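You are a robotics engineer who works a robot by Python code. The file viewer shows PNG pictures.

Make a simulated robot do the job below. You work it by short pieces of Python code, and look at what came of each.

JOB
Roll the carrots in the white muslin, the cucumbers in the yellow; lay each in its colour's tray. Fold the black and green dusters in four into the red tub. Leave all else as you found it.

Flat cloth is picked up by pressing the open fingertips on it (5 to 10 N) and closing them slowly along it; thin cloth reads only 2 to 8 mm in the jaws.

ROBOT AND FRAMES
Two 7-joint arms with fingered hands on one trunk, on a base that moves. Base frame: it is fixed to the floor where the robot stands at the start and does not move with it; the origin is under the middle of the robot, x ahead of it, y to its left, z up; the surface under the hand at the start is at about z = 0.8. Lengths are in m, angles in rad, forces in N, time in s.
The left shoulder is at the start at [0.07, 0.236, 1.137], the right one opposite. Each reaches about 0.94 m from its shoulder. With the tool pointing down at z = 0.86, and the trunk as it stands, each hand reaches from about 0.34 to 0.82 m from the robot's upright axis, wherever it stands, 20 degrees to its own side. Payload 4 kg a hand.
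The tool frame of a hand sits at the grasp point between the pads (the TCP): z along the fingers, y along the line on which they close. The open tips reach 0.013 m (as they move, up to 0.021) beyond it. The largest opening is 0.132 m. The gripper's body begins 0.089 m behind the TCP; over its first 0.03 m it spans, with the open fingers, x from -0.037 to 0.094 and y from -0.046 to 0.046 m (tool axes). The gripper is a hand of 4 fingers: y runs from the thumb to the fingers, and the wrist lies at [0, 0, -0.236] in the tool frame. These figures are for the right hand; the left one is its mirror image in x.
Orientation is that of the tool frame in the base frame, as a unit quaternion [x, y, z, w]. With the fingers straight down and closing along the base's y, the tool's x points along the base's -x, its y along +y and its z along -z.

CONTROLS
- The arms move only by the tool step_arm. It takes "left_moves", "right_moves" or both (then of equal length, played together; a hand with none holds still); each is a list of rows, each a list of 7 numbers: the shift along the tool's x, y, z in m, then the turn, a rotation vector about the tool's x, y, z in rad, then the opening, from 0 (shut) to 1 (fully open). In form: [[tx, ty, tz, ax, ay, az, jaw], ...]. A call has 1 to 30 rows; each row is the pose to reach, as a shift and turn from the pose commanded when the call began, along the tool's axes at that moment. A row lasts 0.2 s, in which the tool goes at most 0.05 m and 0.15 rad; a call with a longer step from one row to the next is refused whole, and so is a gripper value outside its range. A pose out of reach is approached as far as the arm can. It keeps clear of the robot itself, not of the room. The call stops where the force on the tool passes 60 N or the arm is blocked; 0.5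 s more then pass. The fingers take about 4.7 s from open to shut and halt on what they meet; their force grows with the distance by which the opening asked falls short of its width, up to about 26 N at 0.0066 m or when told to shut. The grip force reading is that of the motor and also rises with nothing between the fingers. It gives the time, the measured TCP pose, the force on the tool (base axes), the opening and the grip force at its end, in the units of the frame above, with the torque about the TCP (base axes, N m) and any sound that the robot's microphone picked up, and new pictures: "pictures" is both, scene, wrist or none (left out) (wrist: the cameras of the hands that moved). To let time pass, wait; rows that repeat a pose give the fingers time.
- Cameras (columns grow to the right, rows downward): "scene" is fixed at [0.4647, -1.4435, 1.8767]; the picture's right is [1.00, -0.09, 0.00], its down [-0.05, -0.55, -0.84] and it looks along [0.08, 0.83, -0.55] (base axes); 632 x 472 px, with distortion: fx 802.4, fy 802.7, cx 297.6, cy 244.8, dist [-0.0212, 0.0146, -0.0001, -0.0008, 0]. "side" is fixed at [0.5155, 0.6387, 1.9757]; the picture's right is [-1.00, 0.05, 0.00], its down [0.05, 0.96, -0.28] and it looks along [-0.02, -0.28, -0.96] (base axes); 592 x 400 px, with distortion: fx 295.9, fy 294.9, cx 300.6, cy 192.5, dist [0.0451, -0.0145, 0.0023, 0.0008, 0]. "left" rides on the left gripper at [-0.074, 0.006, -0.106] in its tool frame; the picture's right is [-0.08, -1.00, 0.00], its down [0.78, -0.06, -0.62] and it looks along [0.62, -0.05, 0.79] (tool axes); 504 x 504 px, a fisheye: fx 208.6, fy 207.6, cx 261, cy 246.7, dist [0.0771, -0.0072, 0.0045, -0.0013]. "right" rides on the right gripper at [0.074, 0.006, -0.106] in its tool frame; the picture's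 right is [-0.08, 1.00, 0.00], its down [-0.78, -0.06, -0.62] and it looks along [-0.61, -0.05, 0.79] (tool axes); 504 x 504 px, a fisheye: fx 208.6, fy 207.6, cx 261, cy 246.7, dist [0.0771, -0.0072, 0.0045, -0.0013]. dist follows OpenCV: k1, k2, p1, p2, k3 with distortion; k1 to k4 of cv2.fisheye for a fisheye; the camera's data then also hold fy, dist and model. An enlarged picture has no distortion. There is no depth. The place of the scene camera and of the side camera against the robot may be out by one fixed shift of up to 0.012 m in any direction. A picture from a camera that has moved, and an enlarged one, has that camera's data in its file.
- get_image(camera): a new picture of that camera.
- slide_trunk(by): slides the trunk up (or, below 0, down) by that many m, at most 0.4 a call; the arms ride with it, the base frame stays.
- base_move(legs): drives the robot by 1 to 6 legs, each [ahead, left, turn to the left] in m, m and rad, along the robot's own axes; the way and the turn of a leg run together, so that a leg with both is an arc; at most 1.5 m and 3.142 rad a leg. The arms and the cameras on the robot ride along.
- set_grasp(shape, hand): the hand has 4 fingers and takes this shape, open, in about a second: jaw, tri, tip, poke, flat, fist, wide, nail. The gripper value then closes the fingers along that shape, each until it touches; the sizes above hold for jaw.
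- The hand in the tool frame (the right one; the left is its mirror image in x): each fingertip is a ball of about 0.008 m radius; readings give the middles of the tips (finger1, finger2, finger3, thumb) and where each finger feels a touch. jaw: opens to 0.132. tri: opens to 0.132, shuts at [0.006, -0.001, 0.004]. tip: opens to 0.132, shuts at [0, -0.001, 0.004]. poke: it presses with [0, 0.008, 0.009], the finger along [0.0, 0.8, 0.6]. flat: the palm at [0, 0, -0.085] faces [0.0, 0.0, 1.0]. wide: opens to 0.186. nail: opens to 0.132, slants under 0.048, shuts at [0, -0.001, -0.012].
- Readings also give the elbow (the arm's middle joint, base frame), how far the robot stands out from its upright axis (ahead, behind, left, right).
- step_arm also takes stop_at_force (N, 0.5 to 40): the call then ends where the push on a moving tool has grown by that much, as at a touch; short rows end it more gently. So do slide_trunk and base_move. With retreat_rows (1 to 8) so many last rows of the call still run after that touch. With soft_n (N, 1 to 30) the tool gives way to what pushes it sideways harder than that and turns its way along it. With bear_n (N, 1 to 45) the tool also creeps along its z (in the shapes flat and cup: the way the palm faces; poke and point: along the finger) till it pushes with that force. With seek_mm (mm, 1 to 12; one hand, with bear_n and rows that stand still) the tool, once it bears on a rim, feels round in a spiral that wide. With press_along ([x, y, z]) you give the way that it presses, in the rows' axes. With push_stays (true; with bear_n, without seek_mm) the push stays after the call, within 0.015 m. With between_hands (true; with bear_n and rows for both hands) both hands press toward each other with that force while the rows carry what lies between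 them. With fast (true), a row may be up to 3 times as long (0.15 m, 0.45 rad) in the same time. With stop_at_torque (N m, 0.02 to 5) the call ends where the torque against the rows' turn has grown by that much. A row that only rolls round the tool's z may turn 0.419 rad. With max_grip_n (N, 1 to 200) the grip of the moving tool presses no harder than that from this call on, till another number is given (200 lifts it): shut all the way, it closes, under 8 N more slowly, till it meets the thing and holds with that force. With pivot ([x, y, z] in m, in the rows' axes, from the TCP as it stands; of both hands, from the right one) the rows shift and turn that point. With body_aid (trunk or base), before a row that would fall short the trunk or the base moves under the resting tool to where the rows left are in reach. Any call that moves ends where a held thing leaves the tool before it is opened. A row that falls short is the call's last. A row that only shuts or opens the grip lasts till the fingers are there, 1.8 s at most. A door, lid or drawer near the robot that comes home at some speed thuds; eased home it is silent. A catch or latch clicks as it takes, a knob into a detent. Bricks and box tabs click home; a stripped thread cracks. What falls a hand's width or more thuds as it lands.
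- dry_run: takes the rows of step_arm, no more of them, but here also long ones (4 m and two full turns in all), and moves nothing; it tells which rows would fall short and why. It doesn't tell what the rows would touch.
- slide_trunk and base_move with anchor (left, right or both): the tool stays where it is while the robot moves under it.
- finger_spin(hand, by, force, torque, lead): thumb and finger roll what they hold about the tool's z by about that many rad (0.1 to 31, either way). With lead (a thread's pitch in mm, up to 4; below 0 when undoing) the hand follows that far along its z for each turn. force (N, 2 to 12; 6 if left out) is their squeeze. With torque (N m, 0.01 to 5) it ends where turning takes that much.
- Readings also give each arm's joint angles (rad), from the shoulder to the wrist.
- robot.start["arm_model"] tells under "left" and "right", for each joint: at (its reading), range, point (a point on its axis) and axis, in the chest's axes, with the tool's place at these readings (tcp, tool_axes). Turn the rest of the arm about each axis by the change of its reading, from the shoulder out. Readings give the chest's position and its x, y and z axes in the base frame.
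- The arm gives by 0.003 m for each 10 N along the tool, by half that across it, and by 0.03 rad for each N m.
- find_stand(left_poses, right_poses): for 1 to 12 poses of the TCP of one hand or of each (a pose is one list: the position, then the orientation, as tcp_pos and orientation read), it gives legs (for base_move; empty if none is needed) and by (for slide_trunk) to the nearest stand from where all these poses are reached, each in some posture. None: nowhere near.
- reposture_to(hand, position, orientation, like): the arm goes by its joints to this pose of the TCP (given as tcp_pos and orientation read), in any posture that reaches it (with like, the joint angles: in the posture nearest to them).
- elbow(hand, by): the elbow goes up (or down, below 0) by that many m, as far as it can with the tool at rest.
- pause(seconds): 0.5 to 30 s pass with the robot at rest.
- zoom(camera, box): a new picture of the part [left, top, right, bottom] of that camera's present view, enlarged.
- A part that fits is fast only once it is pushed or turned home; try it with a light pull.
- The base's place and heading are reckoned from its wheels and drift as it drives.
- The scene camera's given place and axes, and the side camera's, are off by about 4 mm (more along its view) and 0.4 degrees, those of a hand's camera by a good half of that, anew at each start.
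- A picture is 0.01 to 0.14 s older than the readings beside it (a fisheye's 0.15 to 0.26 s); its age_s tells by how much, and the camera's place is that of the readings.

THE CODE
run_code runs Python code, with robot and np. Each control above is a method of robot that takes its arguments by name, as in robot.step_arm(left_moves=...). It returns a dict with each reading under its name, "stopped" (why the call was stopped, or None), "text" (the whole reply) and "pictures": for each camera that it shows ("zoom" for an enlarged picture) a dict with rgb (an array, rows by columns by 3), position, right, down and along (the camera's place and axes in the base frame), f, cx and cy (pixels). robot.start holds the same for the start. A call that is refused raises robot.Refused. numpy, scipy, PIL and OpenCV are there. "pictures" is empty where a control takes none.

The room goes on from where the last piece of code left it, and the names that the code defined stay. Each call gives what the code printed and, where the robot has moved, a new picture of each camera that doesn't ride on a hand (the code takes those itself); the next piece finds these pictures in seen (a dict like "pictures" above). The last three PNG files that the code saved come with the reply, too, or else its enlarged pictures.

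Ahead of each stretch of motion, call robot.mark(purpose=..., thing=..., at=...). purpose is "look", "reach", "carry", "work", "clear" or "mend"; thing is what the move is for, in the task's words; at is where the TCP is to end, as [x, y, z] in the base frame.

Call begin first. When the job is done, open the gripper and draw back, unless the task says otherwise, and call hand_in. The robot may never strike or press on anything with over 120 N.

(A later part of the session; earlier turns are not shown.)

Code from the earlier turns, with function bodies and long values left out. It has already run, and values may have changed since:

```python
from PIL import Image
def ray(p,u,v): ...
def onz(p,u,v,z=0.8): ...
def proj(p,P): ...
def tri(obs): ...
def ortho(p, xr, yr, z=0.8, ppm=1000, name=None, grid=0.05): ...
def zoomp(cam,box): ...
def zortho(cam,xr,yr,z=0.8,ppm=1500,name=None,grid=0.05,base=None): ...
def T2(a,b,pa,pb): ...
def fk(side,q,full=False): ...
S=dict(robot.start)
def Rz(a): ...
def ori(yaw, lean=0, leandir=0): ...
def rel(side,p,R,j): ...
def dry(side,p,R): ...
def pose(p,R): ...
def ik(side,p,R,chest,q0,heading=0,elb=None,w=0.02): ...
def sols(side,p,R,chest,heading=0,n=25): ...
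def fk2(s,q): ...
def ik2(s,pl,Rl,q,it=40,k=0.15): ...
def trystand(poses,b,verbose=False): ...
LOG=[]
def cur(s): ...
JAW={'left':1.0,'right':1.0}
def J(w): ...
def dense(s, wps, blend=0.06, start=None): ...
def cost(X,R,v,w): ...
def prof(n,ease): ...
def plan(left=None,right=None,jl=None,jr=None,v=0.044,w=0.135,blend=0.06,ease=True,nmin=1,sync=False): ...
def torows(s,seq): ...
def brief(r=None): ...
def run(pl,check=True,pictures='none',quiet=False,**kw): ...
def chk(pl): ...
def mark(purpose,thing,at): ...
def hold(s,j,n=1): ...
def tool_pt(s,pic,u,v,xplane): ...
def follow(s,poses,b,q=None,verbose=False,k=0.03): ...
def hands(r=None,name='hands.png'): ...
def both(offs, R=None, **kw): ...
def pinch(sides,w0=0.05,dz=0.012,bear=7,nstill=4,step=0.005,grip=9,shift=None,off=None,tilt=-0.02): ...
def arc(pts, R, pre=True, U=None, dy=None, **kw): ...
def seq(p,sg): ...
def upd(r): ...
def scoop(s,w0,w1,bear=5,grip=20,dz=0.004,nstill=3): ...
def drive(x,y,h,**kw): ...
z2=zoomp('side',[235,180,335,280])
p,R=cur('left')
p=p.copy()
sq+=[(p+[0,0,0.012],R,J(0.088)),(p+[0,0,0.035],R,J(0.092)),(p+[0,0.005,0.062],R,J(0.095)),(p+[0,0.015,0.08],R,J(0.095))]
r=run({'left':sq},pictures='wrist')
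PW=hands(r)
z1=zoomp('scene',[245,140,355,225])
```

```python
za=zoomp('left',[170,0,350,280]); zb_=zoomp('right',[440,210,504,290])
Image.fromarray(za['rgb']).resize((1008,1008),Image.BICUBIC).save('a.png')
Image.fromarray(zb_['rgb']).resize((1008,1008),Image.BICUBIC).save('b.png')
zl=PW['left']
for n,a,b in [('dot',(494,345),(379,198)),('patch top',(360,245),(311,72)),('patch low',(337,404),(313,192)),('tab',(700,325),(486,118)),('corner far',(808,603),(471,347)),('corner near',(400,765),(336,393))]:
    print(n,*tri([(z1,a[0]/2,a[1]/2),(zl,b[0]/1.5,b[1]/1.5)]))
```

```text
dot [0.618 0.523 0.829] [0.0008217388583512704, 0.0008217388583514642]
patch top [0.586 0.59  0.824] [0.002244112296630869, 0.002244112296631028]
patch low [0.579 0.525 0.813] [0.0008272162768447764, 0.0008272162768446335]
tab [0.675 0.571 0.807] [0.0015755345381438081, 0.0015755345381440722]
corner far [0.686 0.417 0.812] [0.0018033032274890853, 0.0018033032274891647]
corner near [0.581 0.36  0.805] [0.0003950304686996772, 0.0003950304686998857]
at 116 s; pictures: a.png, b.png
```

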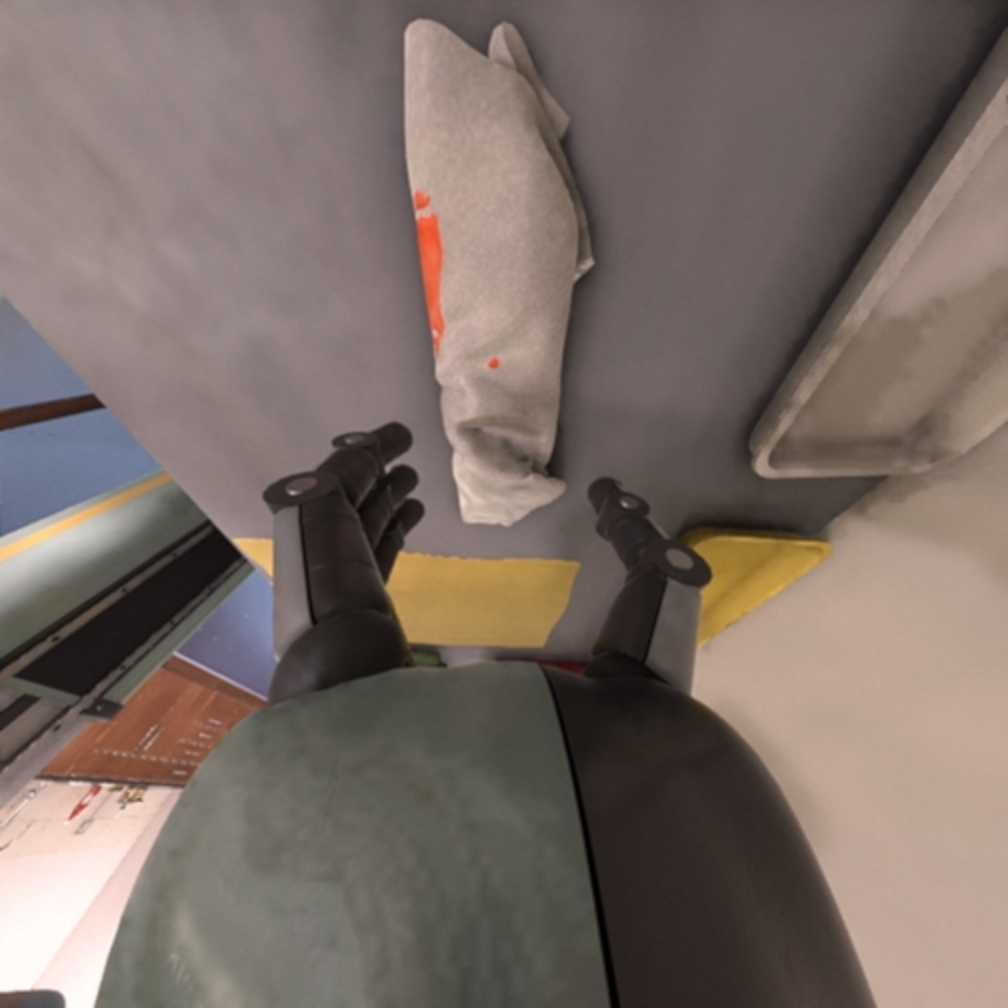

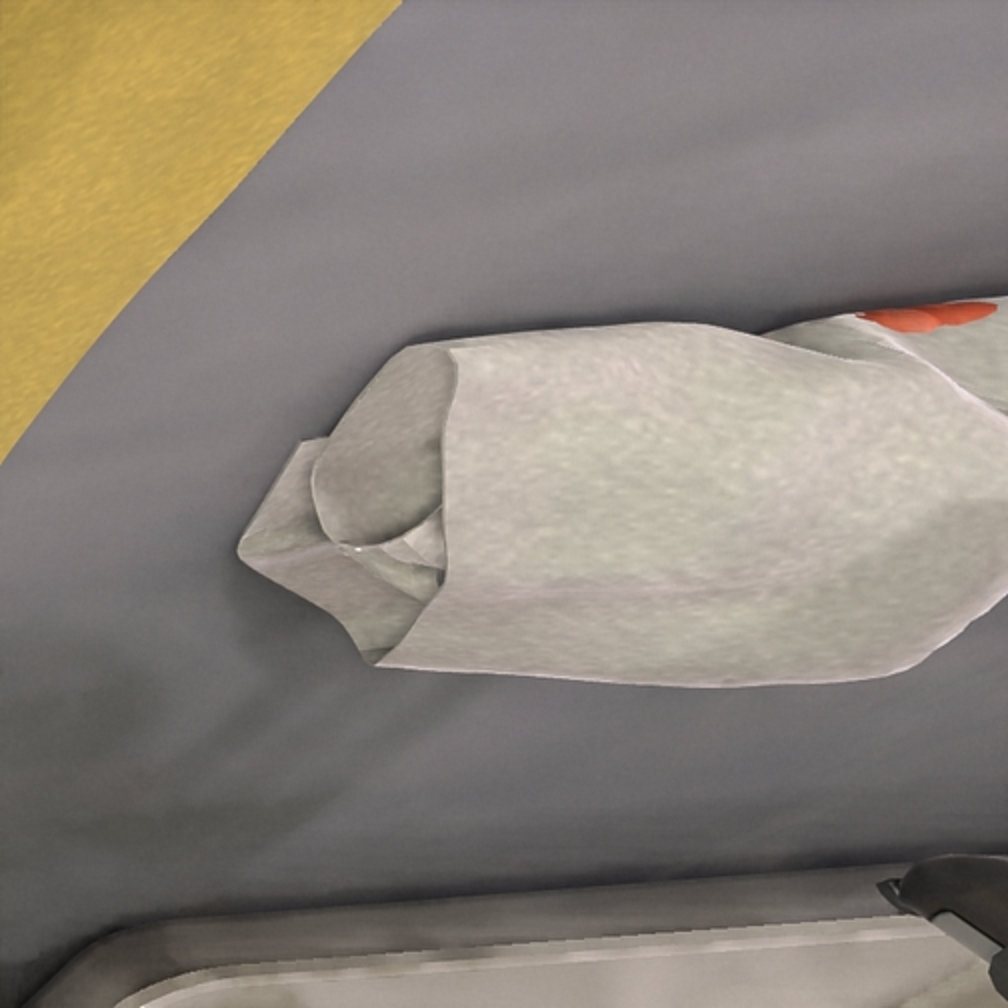

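```python
out=[]
for bx in(0.2,0.23,0.26,0.29):
  for by in(0.24,0.28,0.32):
    for bz in(1.2,1.286):
      for h in (4,12,20):
        b=(bx,by,bz,h)
        l=follow('left',[([0.622,0.578,0.815],ori(90)),([0.76,0.65,0.88],ori(91,4,0)),([0.899,0.70,0.82],ori(93,8,0))],b,k=0.01)
        rr=follow('right',[([0.6,0.2,0.9],ori(60)),([0.622,0.435,0.815],ori(90)),([0.76,0.51,0.88],ori(91,4,0)),([0.907,0.557,0.82],ori(93,8,0))],b,k=0.01)
        out.append((b,l[0],rr[0],l[1]))
for o in sorted(out,key=lambda o:-min(o[1],o[2]))[:16]:print(o[0],np.round(o[1:],3))
```

```text
(0.26, 0.32, 1.286, 20) [ 0.248 -0.044  0.8  ]
(0.26, 0.32, 1.2, 12) [ 0.256 -0.055  0.818]
(0.29, 0.28, 1.286, 20) [ 0.338 -0.057  0.795]
(0.23, 0.32, 1.2, 20) [ 0.035 -0.067  0.795]
(0.23, 0.32, 1.286, 20) [-0.066 -0.073  0.788]
(0.26, 0.32, 1.286, 12) [ 0.332 -0.073  0.812]
(0.29, 0.32, 1.286, 12) [ 0.327 -0.077  0.823]
(0.29, 0.24, 1.286, 20) [ 0.341 -0.08   0.775]
(0.23, 0.32, 1.2, 12) [ 0.261 -0.083  0.808]
(0.26, 0.28, 1.286, 20) [ 0.089 -0.085  0.784]
(0.29, 0.24, 1.2, 20) [ 0.261 -0.086  0.781]
(0.26, 0.28, 1.2, 20) [ 0.27  -0.088  0.79 ]
(0.26, 0.24, 1.2, 20) [ 0.2   -0.091  0.77 ]
(0.23, 0.28, 1.2, 20) [-0.032 -0.093  0.778]
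(0.29, 0.32, 1.286, 20) [ 0.329 -0.094  0.811]
(0.2, 0.32, 1.2, 20) [-0.098 -0.087  0.781]
at 116 s; pictures: none, as the robot has not moved
```

```python
b=(0.12,0.25,1.286,17)
follow('left',[([0.622,0.578,0.815],ori(90)),([0.72,0.578,0.87],ori(92))],b,verbose=True,k=0)
follow('right',[([0.6,0.3,0.9],ori(70)),([0.622,0.435,0.815],ori(90)),([0.73,0.435,0.87],ori(92))],b,verbose=True,k=0)
print(robot.find_stand(left_poses=[pose([0.899,0.70,0.82],ori(93))],right_poses=[pose([0.907,0.557,0.82],ori(93))])['text'])
mark('mend','white muslin roll',cur('left')[0])
r=drive(0.12,0.25,17,anchor='left')
pl=plan(left=[([0.621,0.57,0.89],ori(90)),([0.62,0.575,0.87],None)],right=[([0.60,0.38,0.92],ori(88)),([0.624,0.435,0.87],ori(90))],jl=J(0.10),jr=J(0.10))
chk(pl)
```

```text
left [0.622 0.578 0.815] [ 1.511  0.411 -2.017  1.347 -1.101  0.05  -0.908] 0.0 [0.399 0.699 1.255]
left [0.72  0.578 0.87 ] [ 1.557  0.122 -2.065  0.8   -1.192  0.331 -1.088] 0.0 [0.447 0.611 1.268]
right [0.6 0.3 0.9] [ 1.482  0.45  -1.688  1.802 -1.44  -0.111  0.425] 0.0 [0.603 0.022 1.254]
right [0.622 0.435 0.815] [ 1.264  0.02  -1.6    1.102 -1.401 -0.255 -0.209] 0.0 [0.566 0.165 1.181]
right [0.73  0.435 0.87 ] [ 1.416 -0.155 -1.673  0.521 -1.403 -0.008 -0.626] 0.0 [0.551 0.223 1.232]
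legs: [[0.075, 0.3, 0.0], [0.0, 0.0, 0.262]]
by: -0.2
t 119.6 stopped None base [0.1208, 0.2479, 0.294] chest z 1.2872
  left [0.6275, 0.4742, 0.8999] F [-0.3, 0.2, 0.1] open 0.0931 grip 0.0 elb [0.4292, 0.653, 1.3091] q [1.67, 0.26, -1.96, 1.491, -1.223, 0.133, -0.674]
  right [0.4844, 0.1515, 0.9398] F [-0.1, 0.2, -0.6] open 0.046 grip 0.1 elb [0.5668, -0.1141, 1.2911] q [1.606, 0.855, -1.758, 2.517, -1.459, -0.11, 1.522]
12 rows: every row is in reach
at 120 s; pictures: scene, side
```

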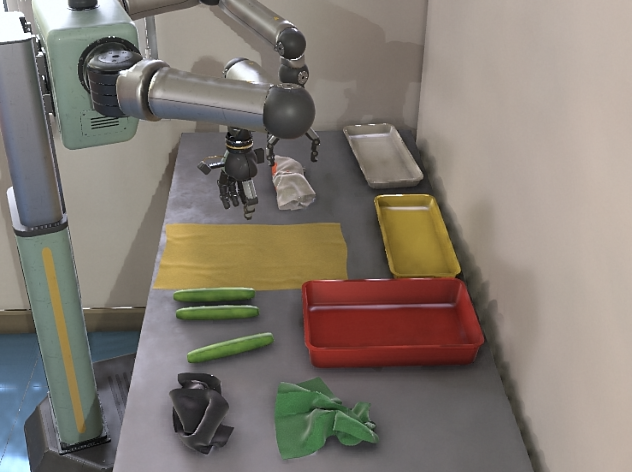

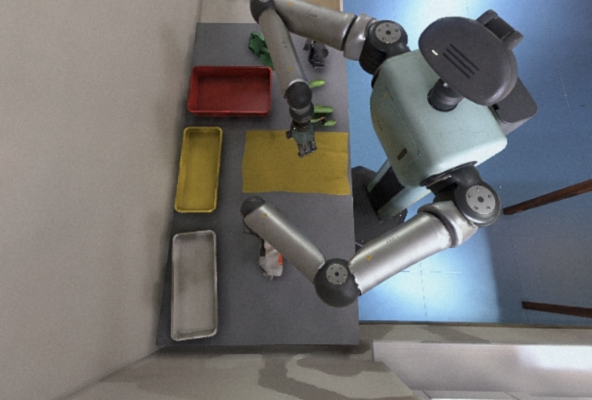

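```python
pl=plan(left=[([0.621,0.568,0.895],ori(90)),([0.62,0.569,0.865],None)],right=[([0.60,0.38,0.92],ori(88)),([0.624,0.437,0.865],ori(90))],jl=J(0.10),jr=J(0.10))
chk(pl)
mark('mend','white muslin roll',[0.62,0.569,0.865])
r=run(pl,pictures='wrist'); PW=hands(r)
a=ortho(PW['left'],(0.52,0.74),(0.42,0.70),z=0.815,ppm=2500,grid=0.02); b=ortho(PW['right'],(0.52,0.74),(0.30,0.58),z=0.815,ppm=2500,grid=0.02)
Image.fromarray(np.hstack([a,b])).save('h_o.png')
```

```text
12 rows: every row is in reach
t 122.6 stopped None base [0.1208, 0.2478, 0.294] chest z 1.2863
  left [0.6199, 0.5689, 0.865] F [-0.2, 0.0, 0.3] open 0.0984 grip 0.0 elb [0.3958, 0.707, 1.2931] q [1.634, 0.443, -2.025, 1.487, -1.147, 0.091, -0.815]
  right [0.6236, 0.4377, 0.8654] F [0.1, 0.0, -0.6] open 0.097 grip 0.0 elb [0.578, 0.1791, 1.2991] q [1.651, -0.024, -2.063, 1.339, -1.101, 0.18, 0.11]
at 123 s; pictures: scene, side, hands.png, h_o.png
```

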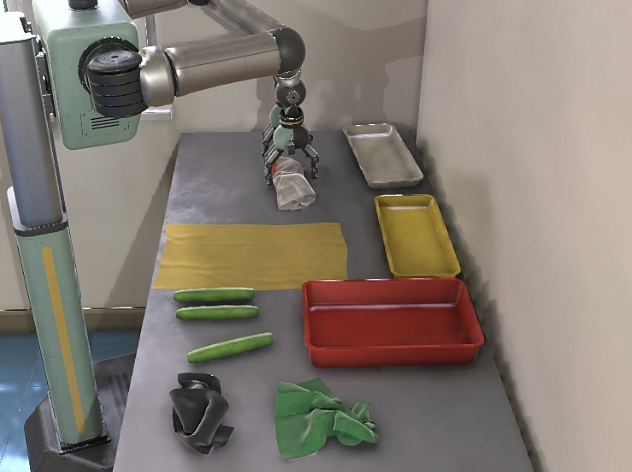

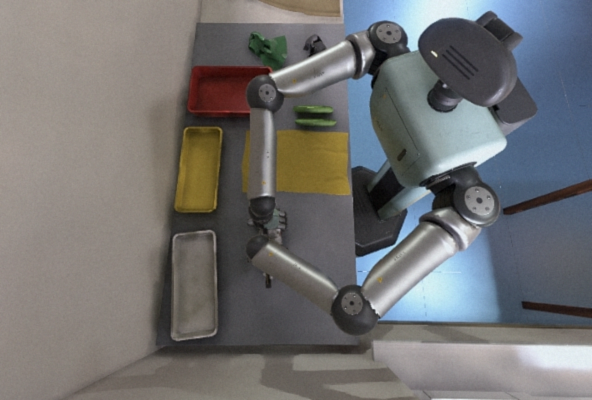

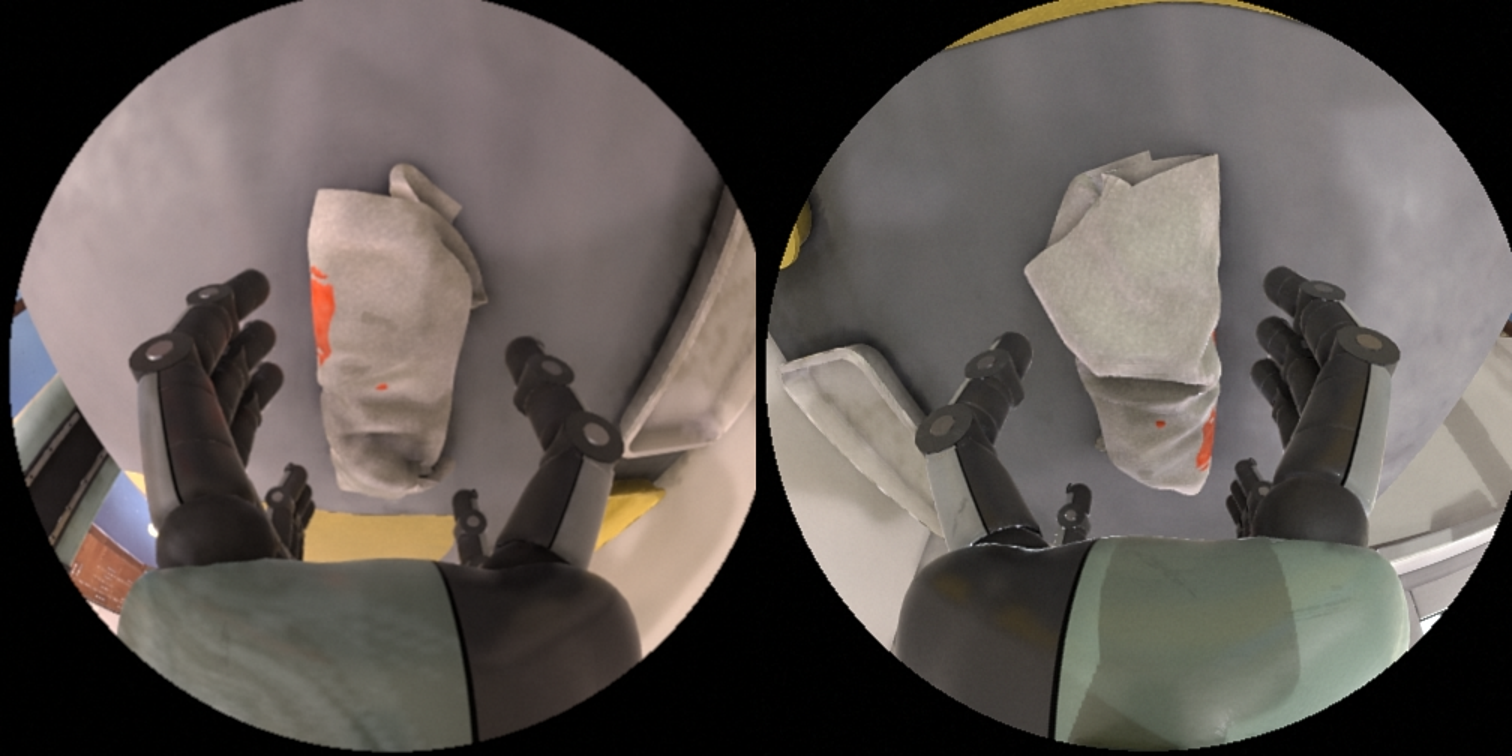

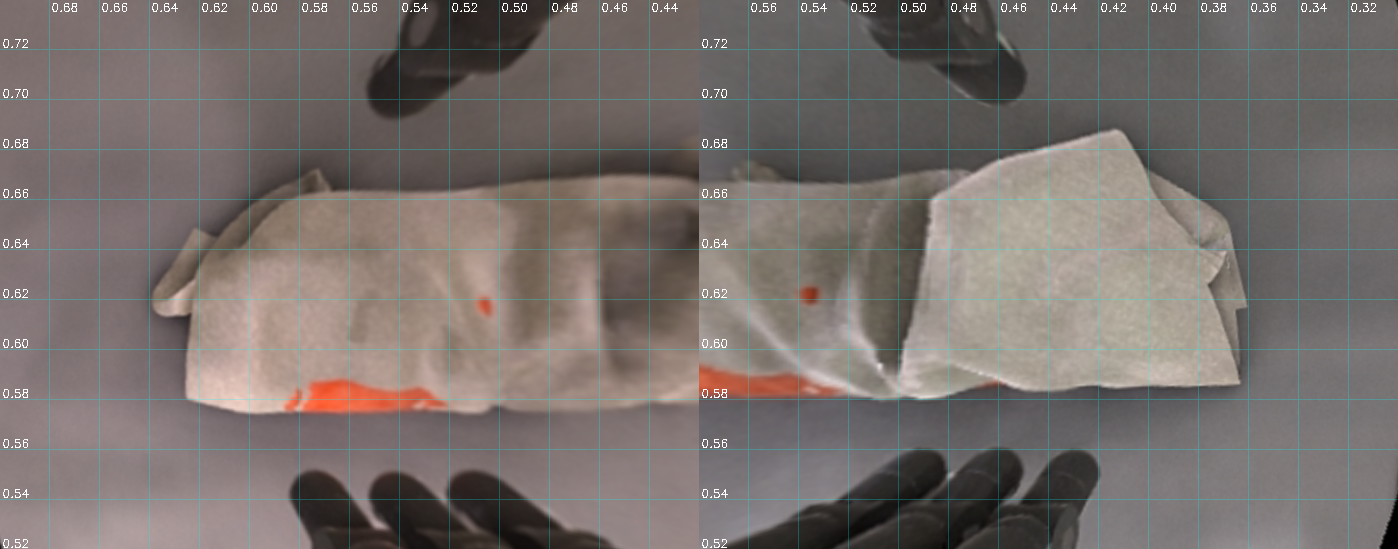

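```python
mark('mend','white muslin roll',[0.62,0.569,0.815])
r=run(plan(left=[([0.62,0.569,0.821],ori(90))],right=[([0.628,0.438,0.821],ori(90))],v=0.018),quiet=True)
def scoop2(sides,w0,w1,bear=4,grip=14,dz=0.004,nstill=3,shift=None):
    n=int(np.ceil((w0-w1)/0.0055)); args={}
    for s in sides:
        sh=(shift or {}).get(s,0.0)
        rows=[[0,0,dz,-0.01,0,0,J(w0)]]*nstill+[[0,sh*(k+1)/n,dz,-0.01,0,0,J(w0-(w0-w1)*(k+1)/n)] for k in range(n)]
        args[s+'_moves']=[list(map(float,x)) for x in rows]; JAW[s]=J(w1)
    r=upd(robot.step_arm(**args,bear_n=bear,max_grip_n=grip,pictures='wrist')); LOG.append(r['text']); brief()
    for s in sides: print(S[s+'_fingertips'],S.get(s+'_touch'))
    return r
r=scoop2(['left','right'],0.098,0.014,shift={'right':0.004})
PW=hands(r)
z1=zoomp('scene',[245,140,355,225]); Image.fromarray(z1['rgb']).resize((1264,944),Image.BICUBIC).save('a.png')
```

```text
t 131.2 stopped None base [0.1208, 0.2478, 0.294] chest z 1.2865
  left [0.6194, 0.5697, 0.8139] F [-1.8, 1.4, 7.5] open 0.0127 grip 0.9 elb [0.404, 0.6951, 1.2609] q [1.538, 0.398, -2.053, 1.377, -1.086, 0.068, -0.866]
  right [0.6238, 0.4382, 0.8155] F [-0.8, -0.8, 5.6] open 0.0124 grip 1.4 elb [0.5719, 0.1891, 1.2631] q [1.55, -0.059, -2.11, 1.225, -1.051, 0.162, 0.058]
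[[-0.0232, 0.0111, 0.0043], [-0.0002, 0.013, 0.0031], [0.023, 0.0139, 0.0036], [-0.0001, -0.011, 0.001]] [[-0.0179, 0.0093, 0.013], [0.0025, 0.0111, 0.0113], [0.0255, 0.0117, 0.012], [0.0056, -0.011, 0.0126]]
[[0.0232, 0.0132, 0.0037], [0.0002, 0.0121, 0.0043], [-0.0228, 0.0156, 0.0043], [-0.0004, -0.0089, 0.0018]] [[0.0276, 0.0117, 0.0127], [0.0029, 0.0103, 0.0129], [-0.0199, 0.0141, 0.0131], [0.0041, -0.0103, 0.0134]]
at 132 s; pictures: scene, side, hands.png, a.png
```

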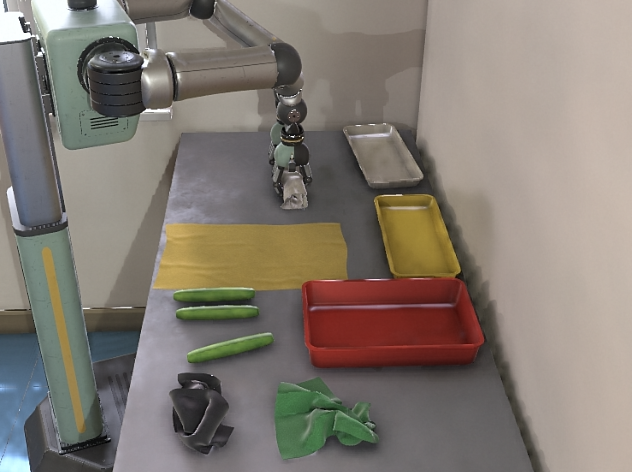

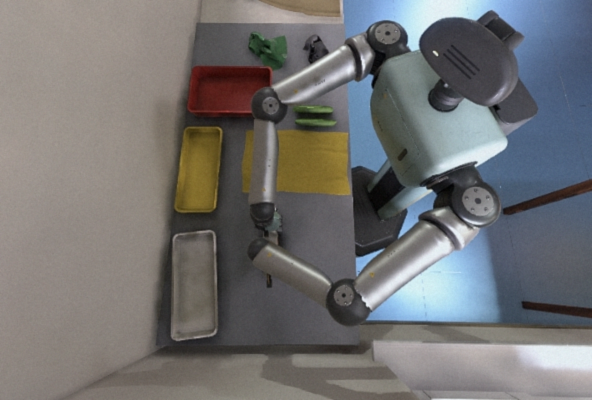

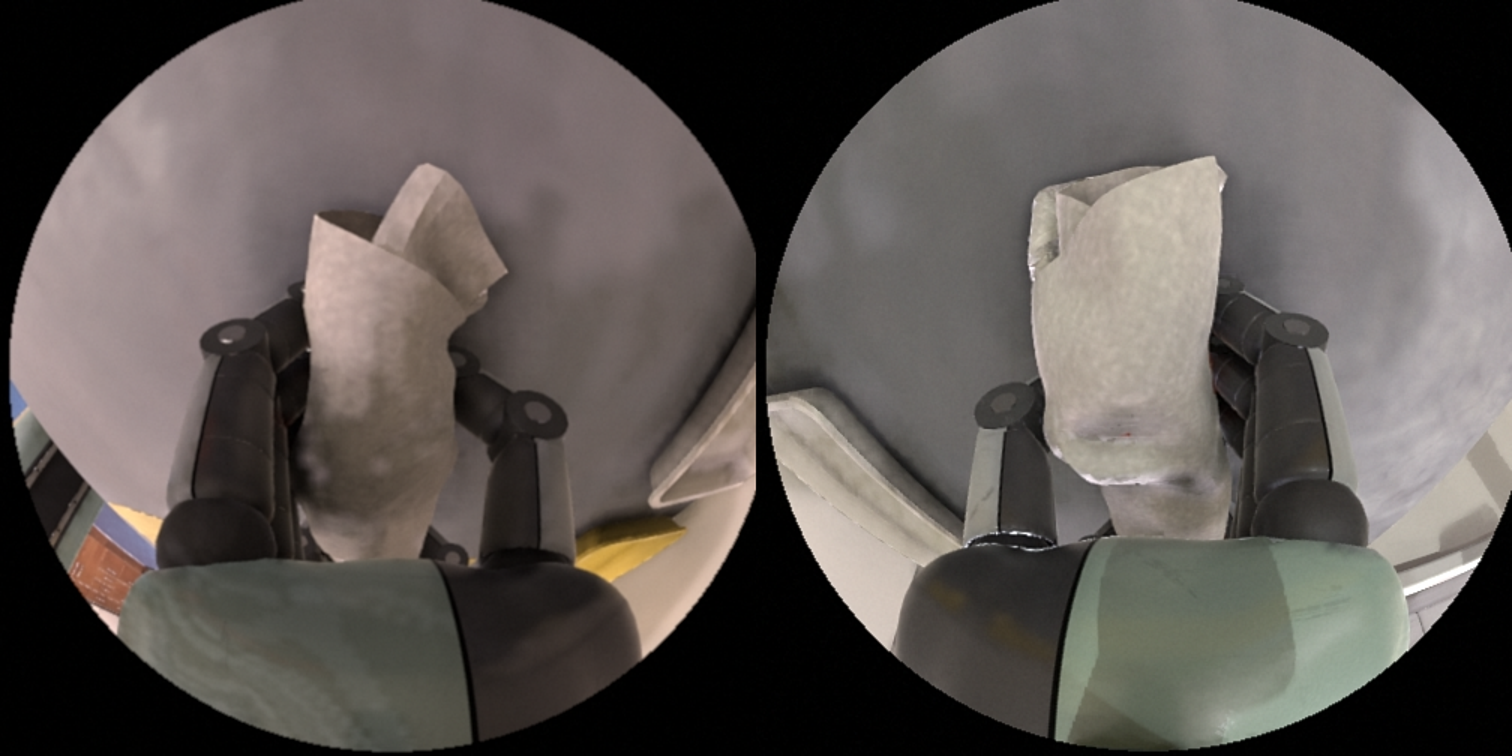

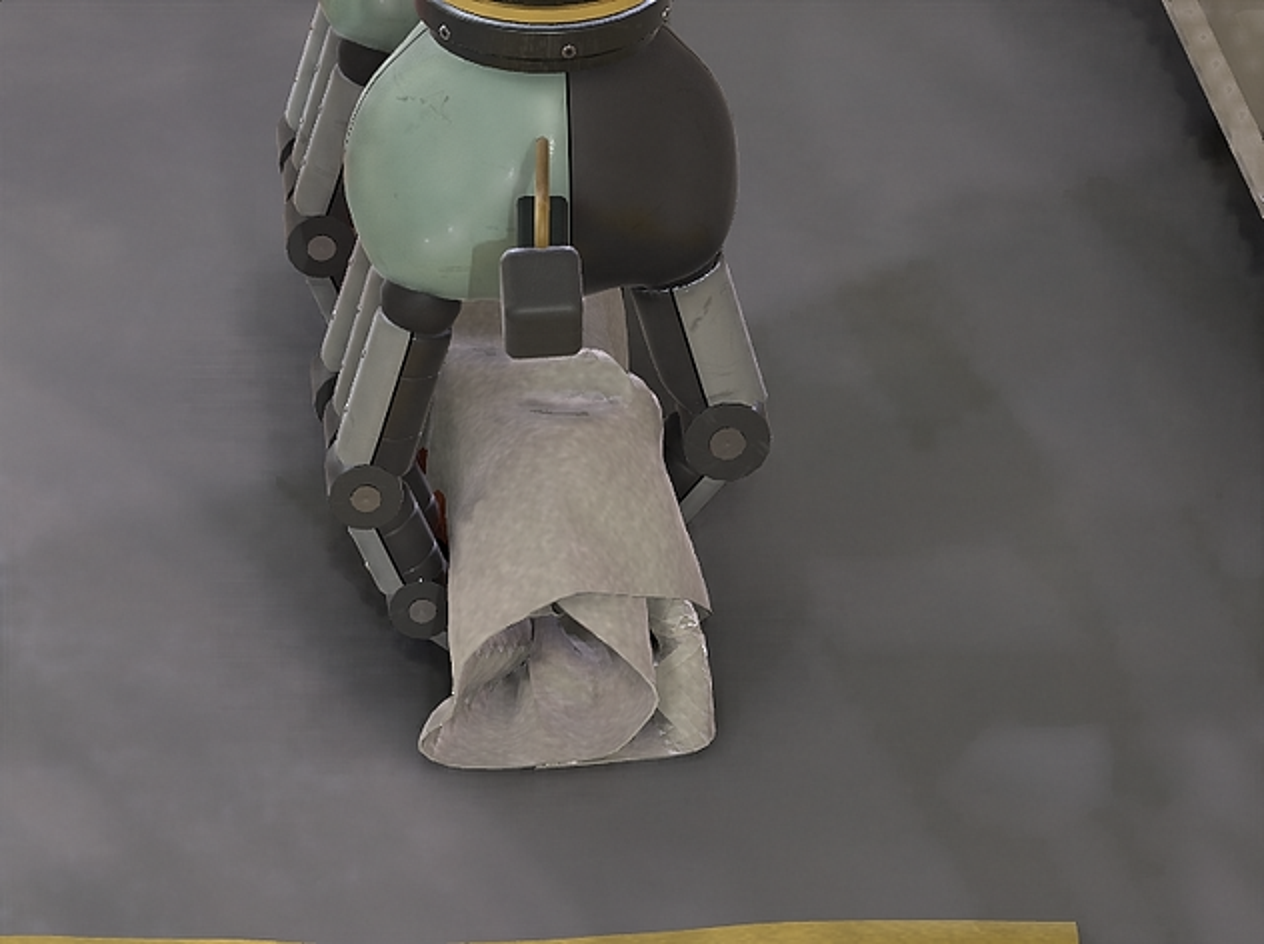

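```python
R93=ori(93)
pl=plan(left=[([0.625,0.57,0.862],ori(90.5)),([0.685,0.57,0.88],R93),([0.728,0.57,0.82],None)],right=[([0.63,0.438,0.863],ori(90.5)),([0.692,0.438,0.881],R93),([0.735,0.438,0.821],None)],sync=True,v=0.022,blend=0.03); chk(pl)
mark('carry','white muslin roll',[0.685,0.57,0.88])
pl=plan(left=[([0.625,0.57,0.862],ori(90.5)),([0.685,0.57,0.88],R93)],right=[([0.63,0.438,0.863],ori(90.5)),([0.692,0.438,0.881],R93)],sync=True,v=0.022,blend=0.03)
r=run(pl,pictures='wrist'); PW=hands(r)
z1=zoomp('scene',[265,130,375,215]); Image.fromarray(z1['rgb']).resize((1264,944),Image.BICUBIC).save('a.png')
```

```text
10 rows: every row is in reach
t 133.8 stopped None base [0.1208, 0.2478, 0.294] chest z 1.2862
  left [0.6856, 0.5699, 0.8777] F [-0.1, 0.2, -0.9] open 0.0141 grip 0.9 elb [0.427, 0.6599, 1.2899] q [1.62, 0.279, -2.016, 1.159, -1.185, 0.199, -0.906]
  right [0.6924, 0.438, 0.8783] F [-0.3, 0.0, -1.8] open 0.0118 grip 0.5 elb [0.571, 0.1939, 1.299] q [1.655, -0.073, -2.119, 1.065, -1.114, 0.328, -0.131]
at 134 s; pictures: scene, side, hands.png, a.png
```

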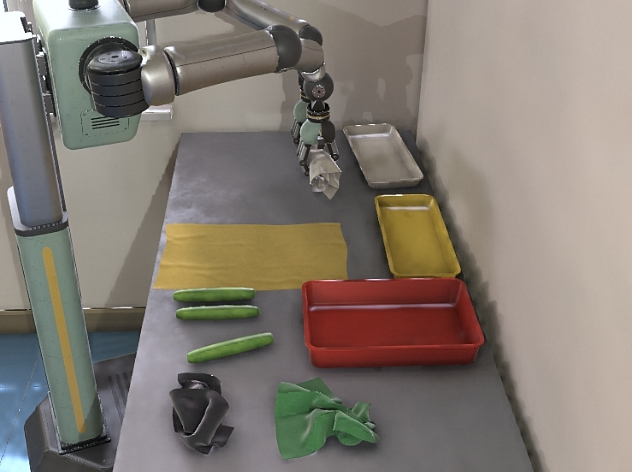

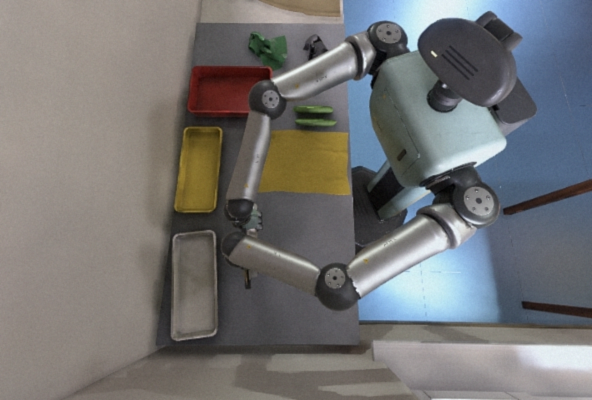

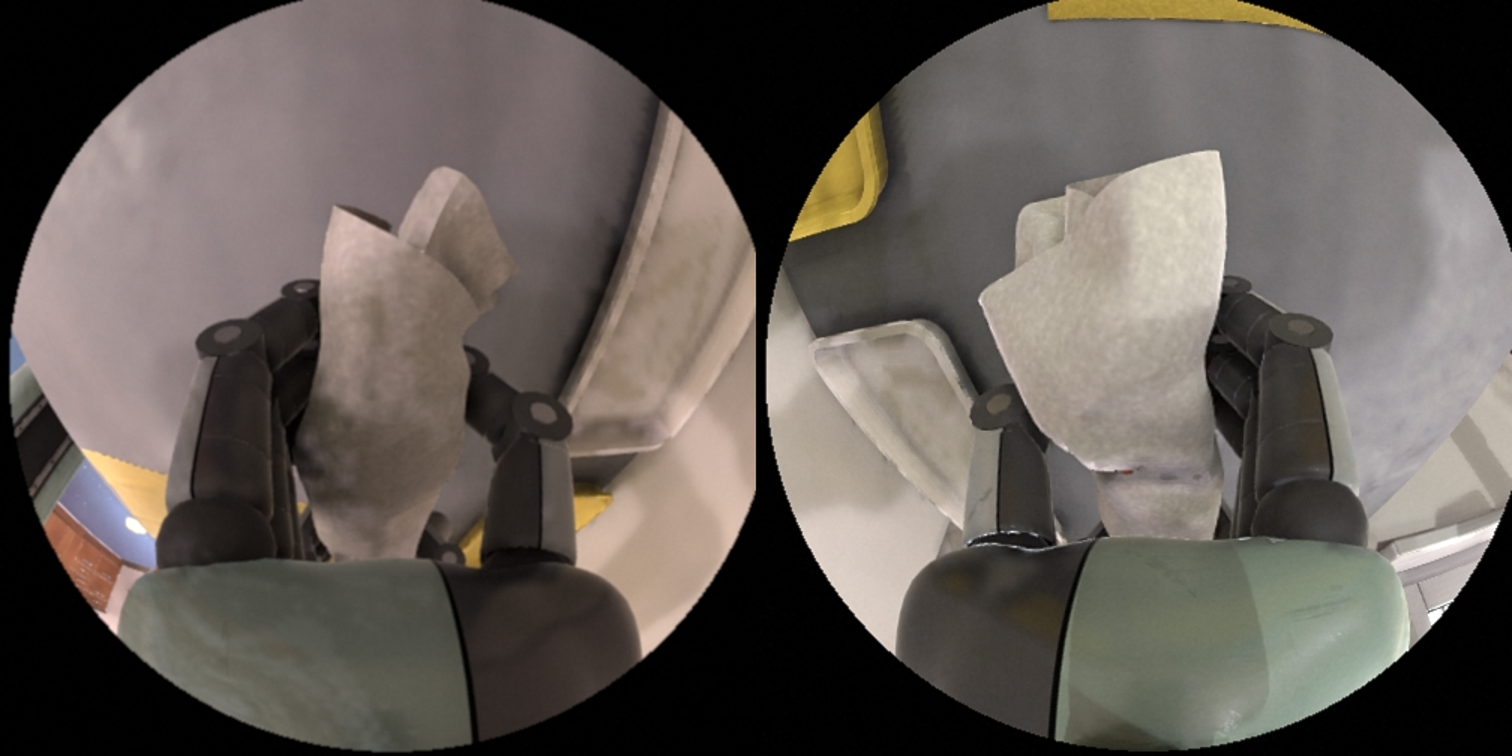

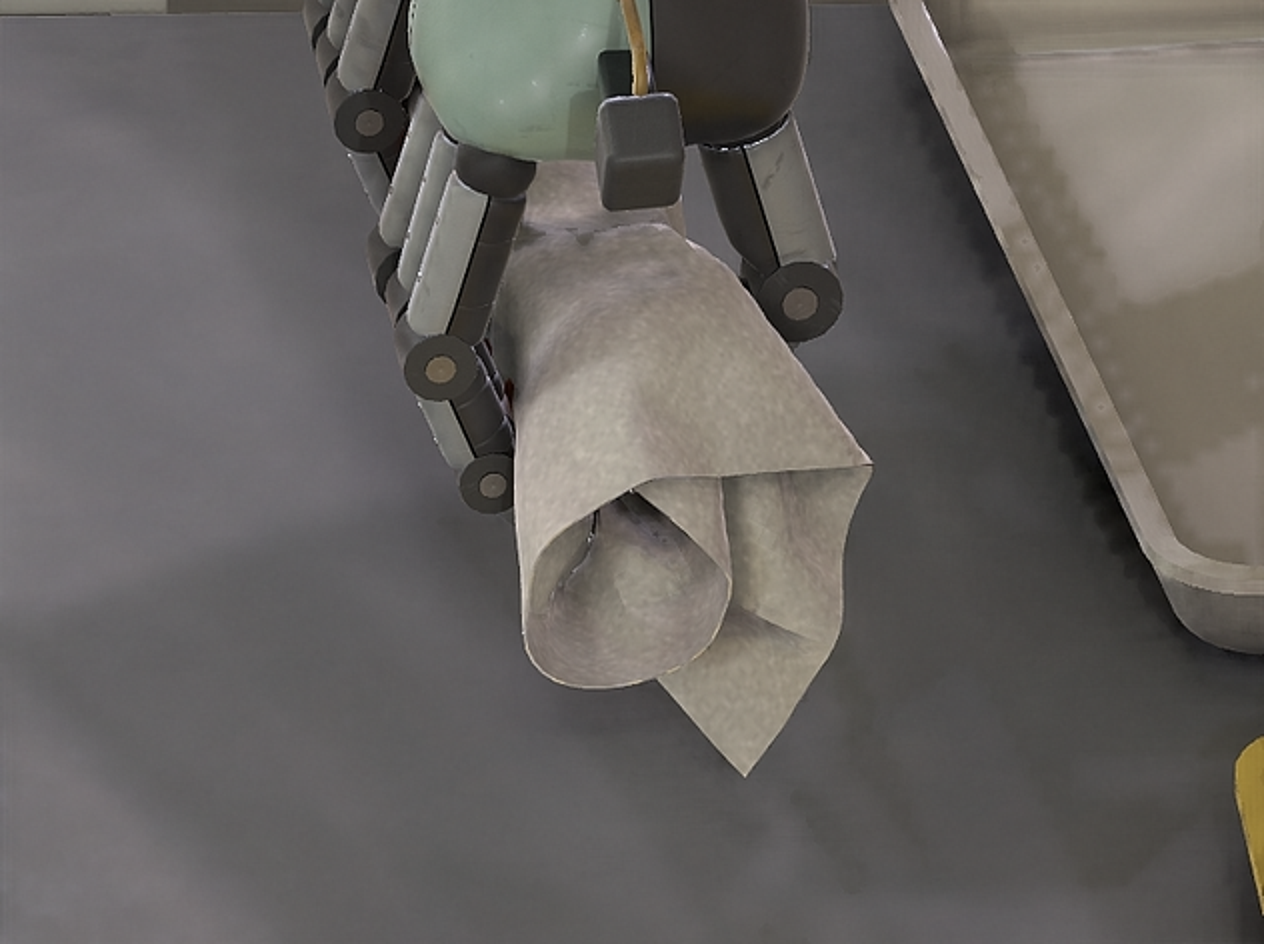

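```python
mark('carry','white muslin roll',[0.852,0.70,0.878])
r=drive(0.1208+0.166,0.2478+0.13,np.degrees(0.294))
PW=hands()
a=ortho(PW['left'],(0.78,1.04),(0.55,0.88),z=0.827,ppm=2200,grid=0.02); b=ortho(PW['right'],(0.78,1.04),(0.40,0.73),z=0.827,ppm=2200,grid=0.02)
Image.fromarray(np.hstack([a,b])).save('h_o.png')
z1=zoomp('scene',[320,105,440,200]); Image.fromarray(z1['rgb']).resize((1264,944),Image.BICUBIC).save('a.png')
```

```text
t 141.8 stopped None base [0.2881, 0.3768, 0.294] chest z 1.2865
  left [0.85, 0.6989, 0.8777] F [-0.2, 0.5, -1.1] open 0.0141 grip 1.0 elb [0.59, 0.789, 1.29] q [1.62, 0.283, -2.016, 1.162, -1.185, 0.197, -0.904]
  right [0.8572, 0.5675, 0.878] F [0.0, 0.0, -1.4] open 0.0118 grip 0.4 elb [0.7359, 0.3231, 1.299] q [1.655, -0.075, -2.119, 1.065, -1.114, 0.326, -0.129]
at 142 s; pictures: scene, side, hands.png, h_o.png, a.png
```

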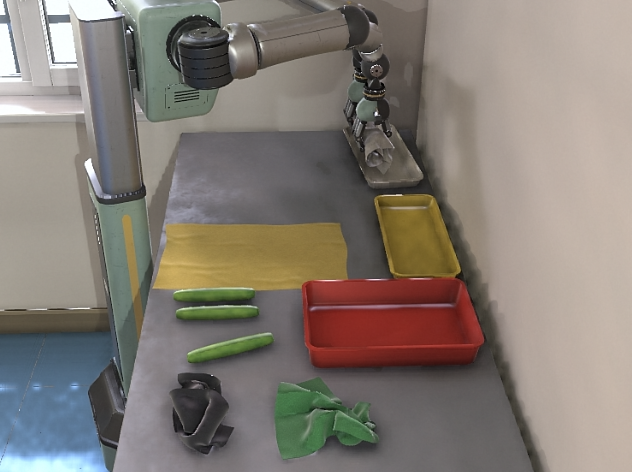

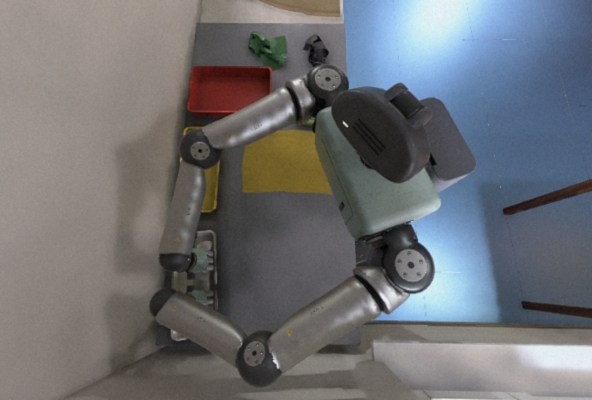

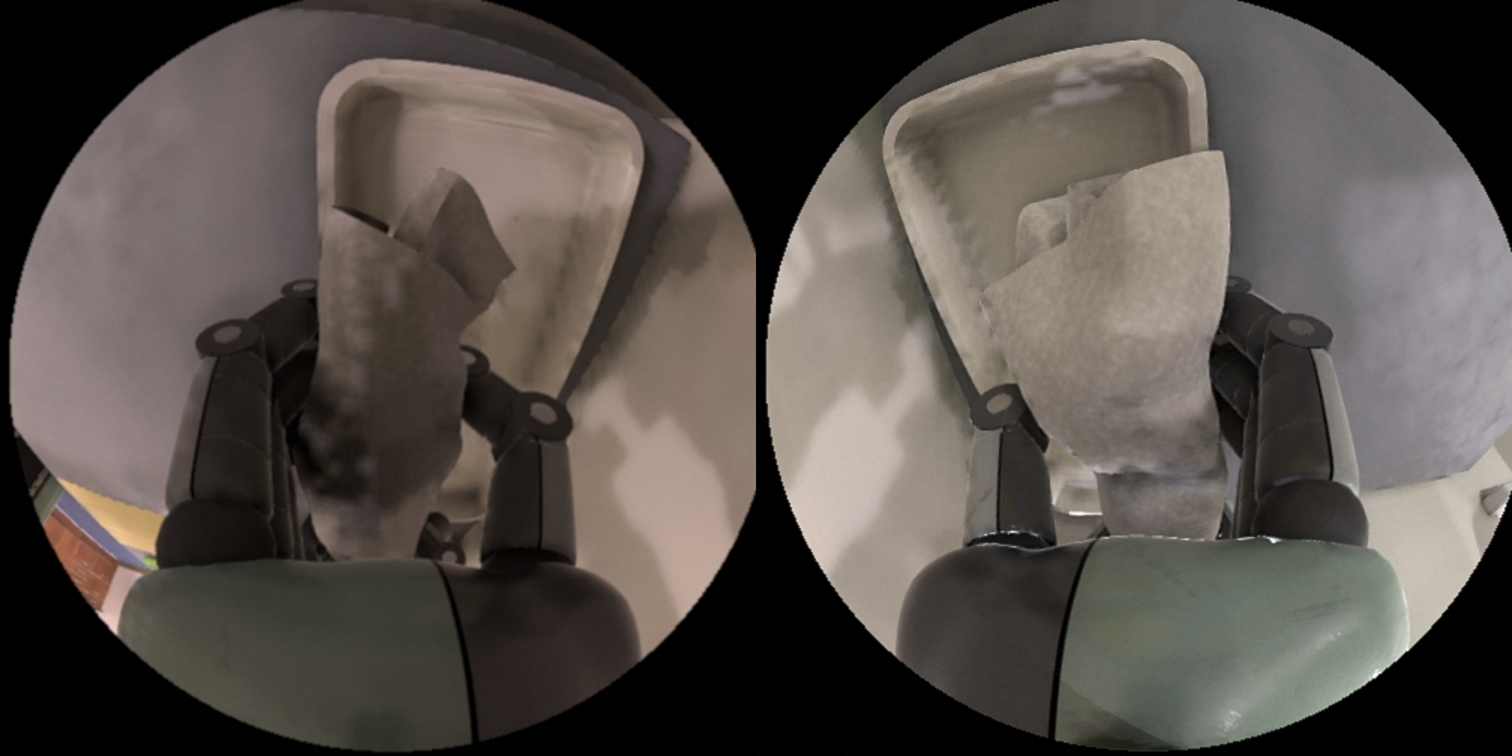

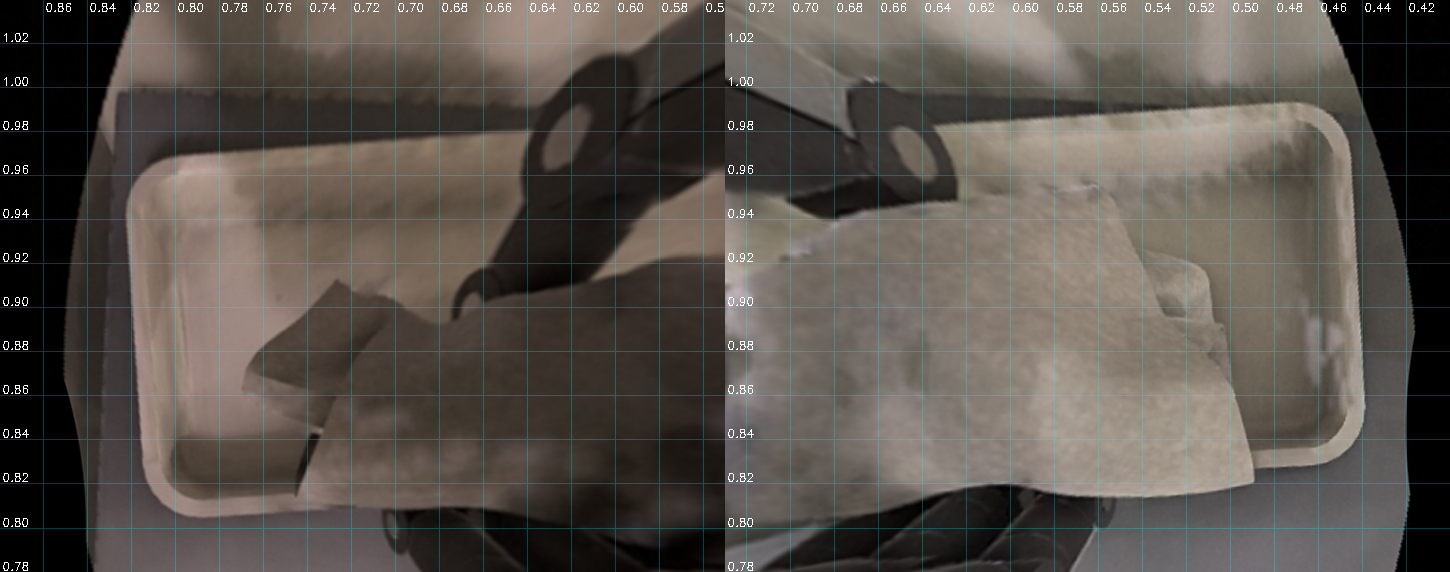

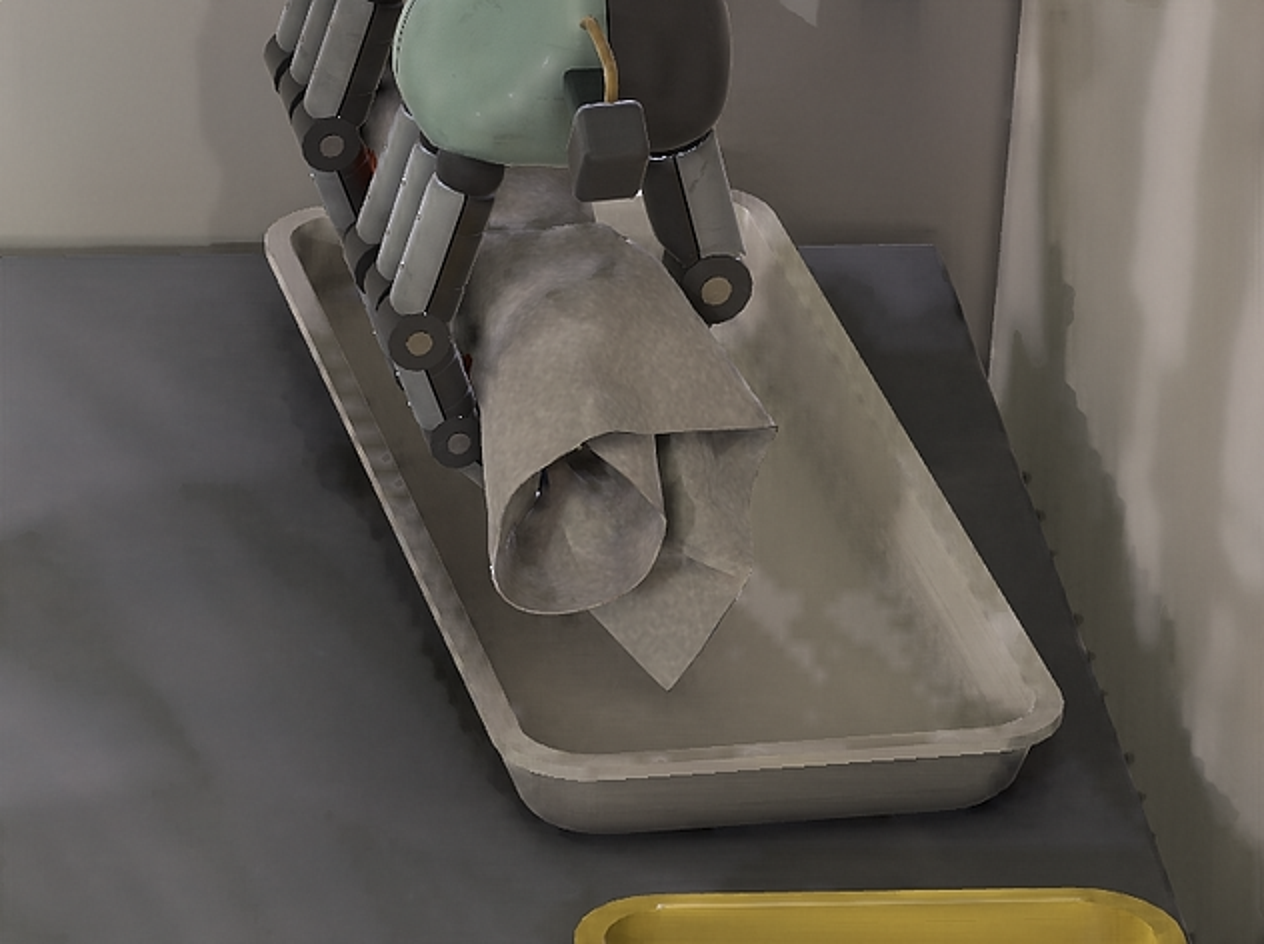

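```python
R94=ori(94)
mark('carry','white muslin roll',[0.894,0.698,0.822])
pl=plan(left=[([0.862,0.699,0.85],R94),([0.885,0.698,0.83],None),([0.894,0.698,0.821],None)],right=[([0.871,0.567,0.851],R94),([0.895,0.567,0.832],None),([0.904,0.567,0.823],None)],sync=True,v=0.014,blend=0.015)
r=run(pl,pictures='wrist'); PW=hands(r)
z1=zoomp('scene',[320,105,440,200]); Image.fromarray(z1['rgb']).resize((1264,944),Image.BICUBIC).save('a.png')
```

```text
t 145.2 stopped None base [0.2879, 0.3766, 0.294] chest z 1.2877
  left [0.8936, 0.6978, 0.8221] F [0.0, 0.3, -0.7] open 0.0143 grip 0.9 elb [0.6159, 0.712, 1.231] q [1.445, 0.049, -2.033, 0.634, -1.173, 0.283, -1.126]
  right [0.9047, 0.5663, 0.8232] F [0.2, 0.0, -1.1] open 0.012 grip 0.5 elb [0.7091, 0.3631, 1.2359] q [1.471, -0.216, -2.229, 0.597, -1.084, 0.443, -0.382]
at 146 s; pictures: scene, side, hands.png, a.png
```

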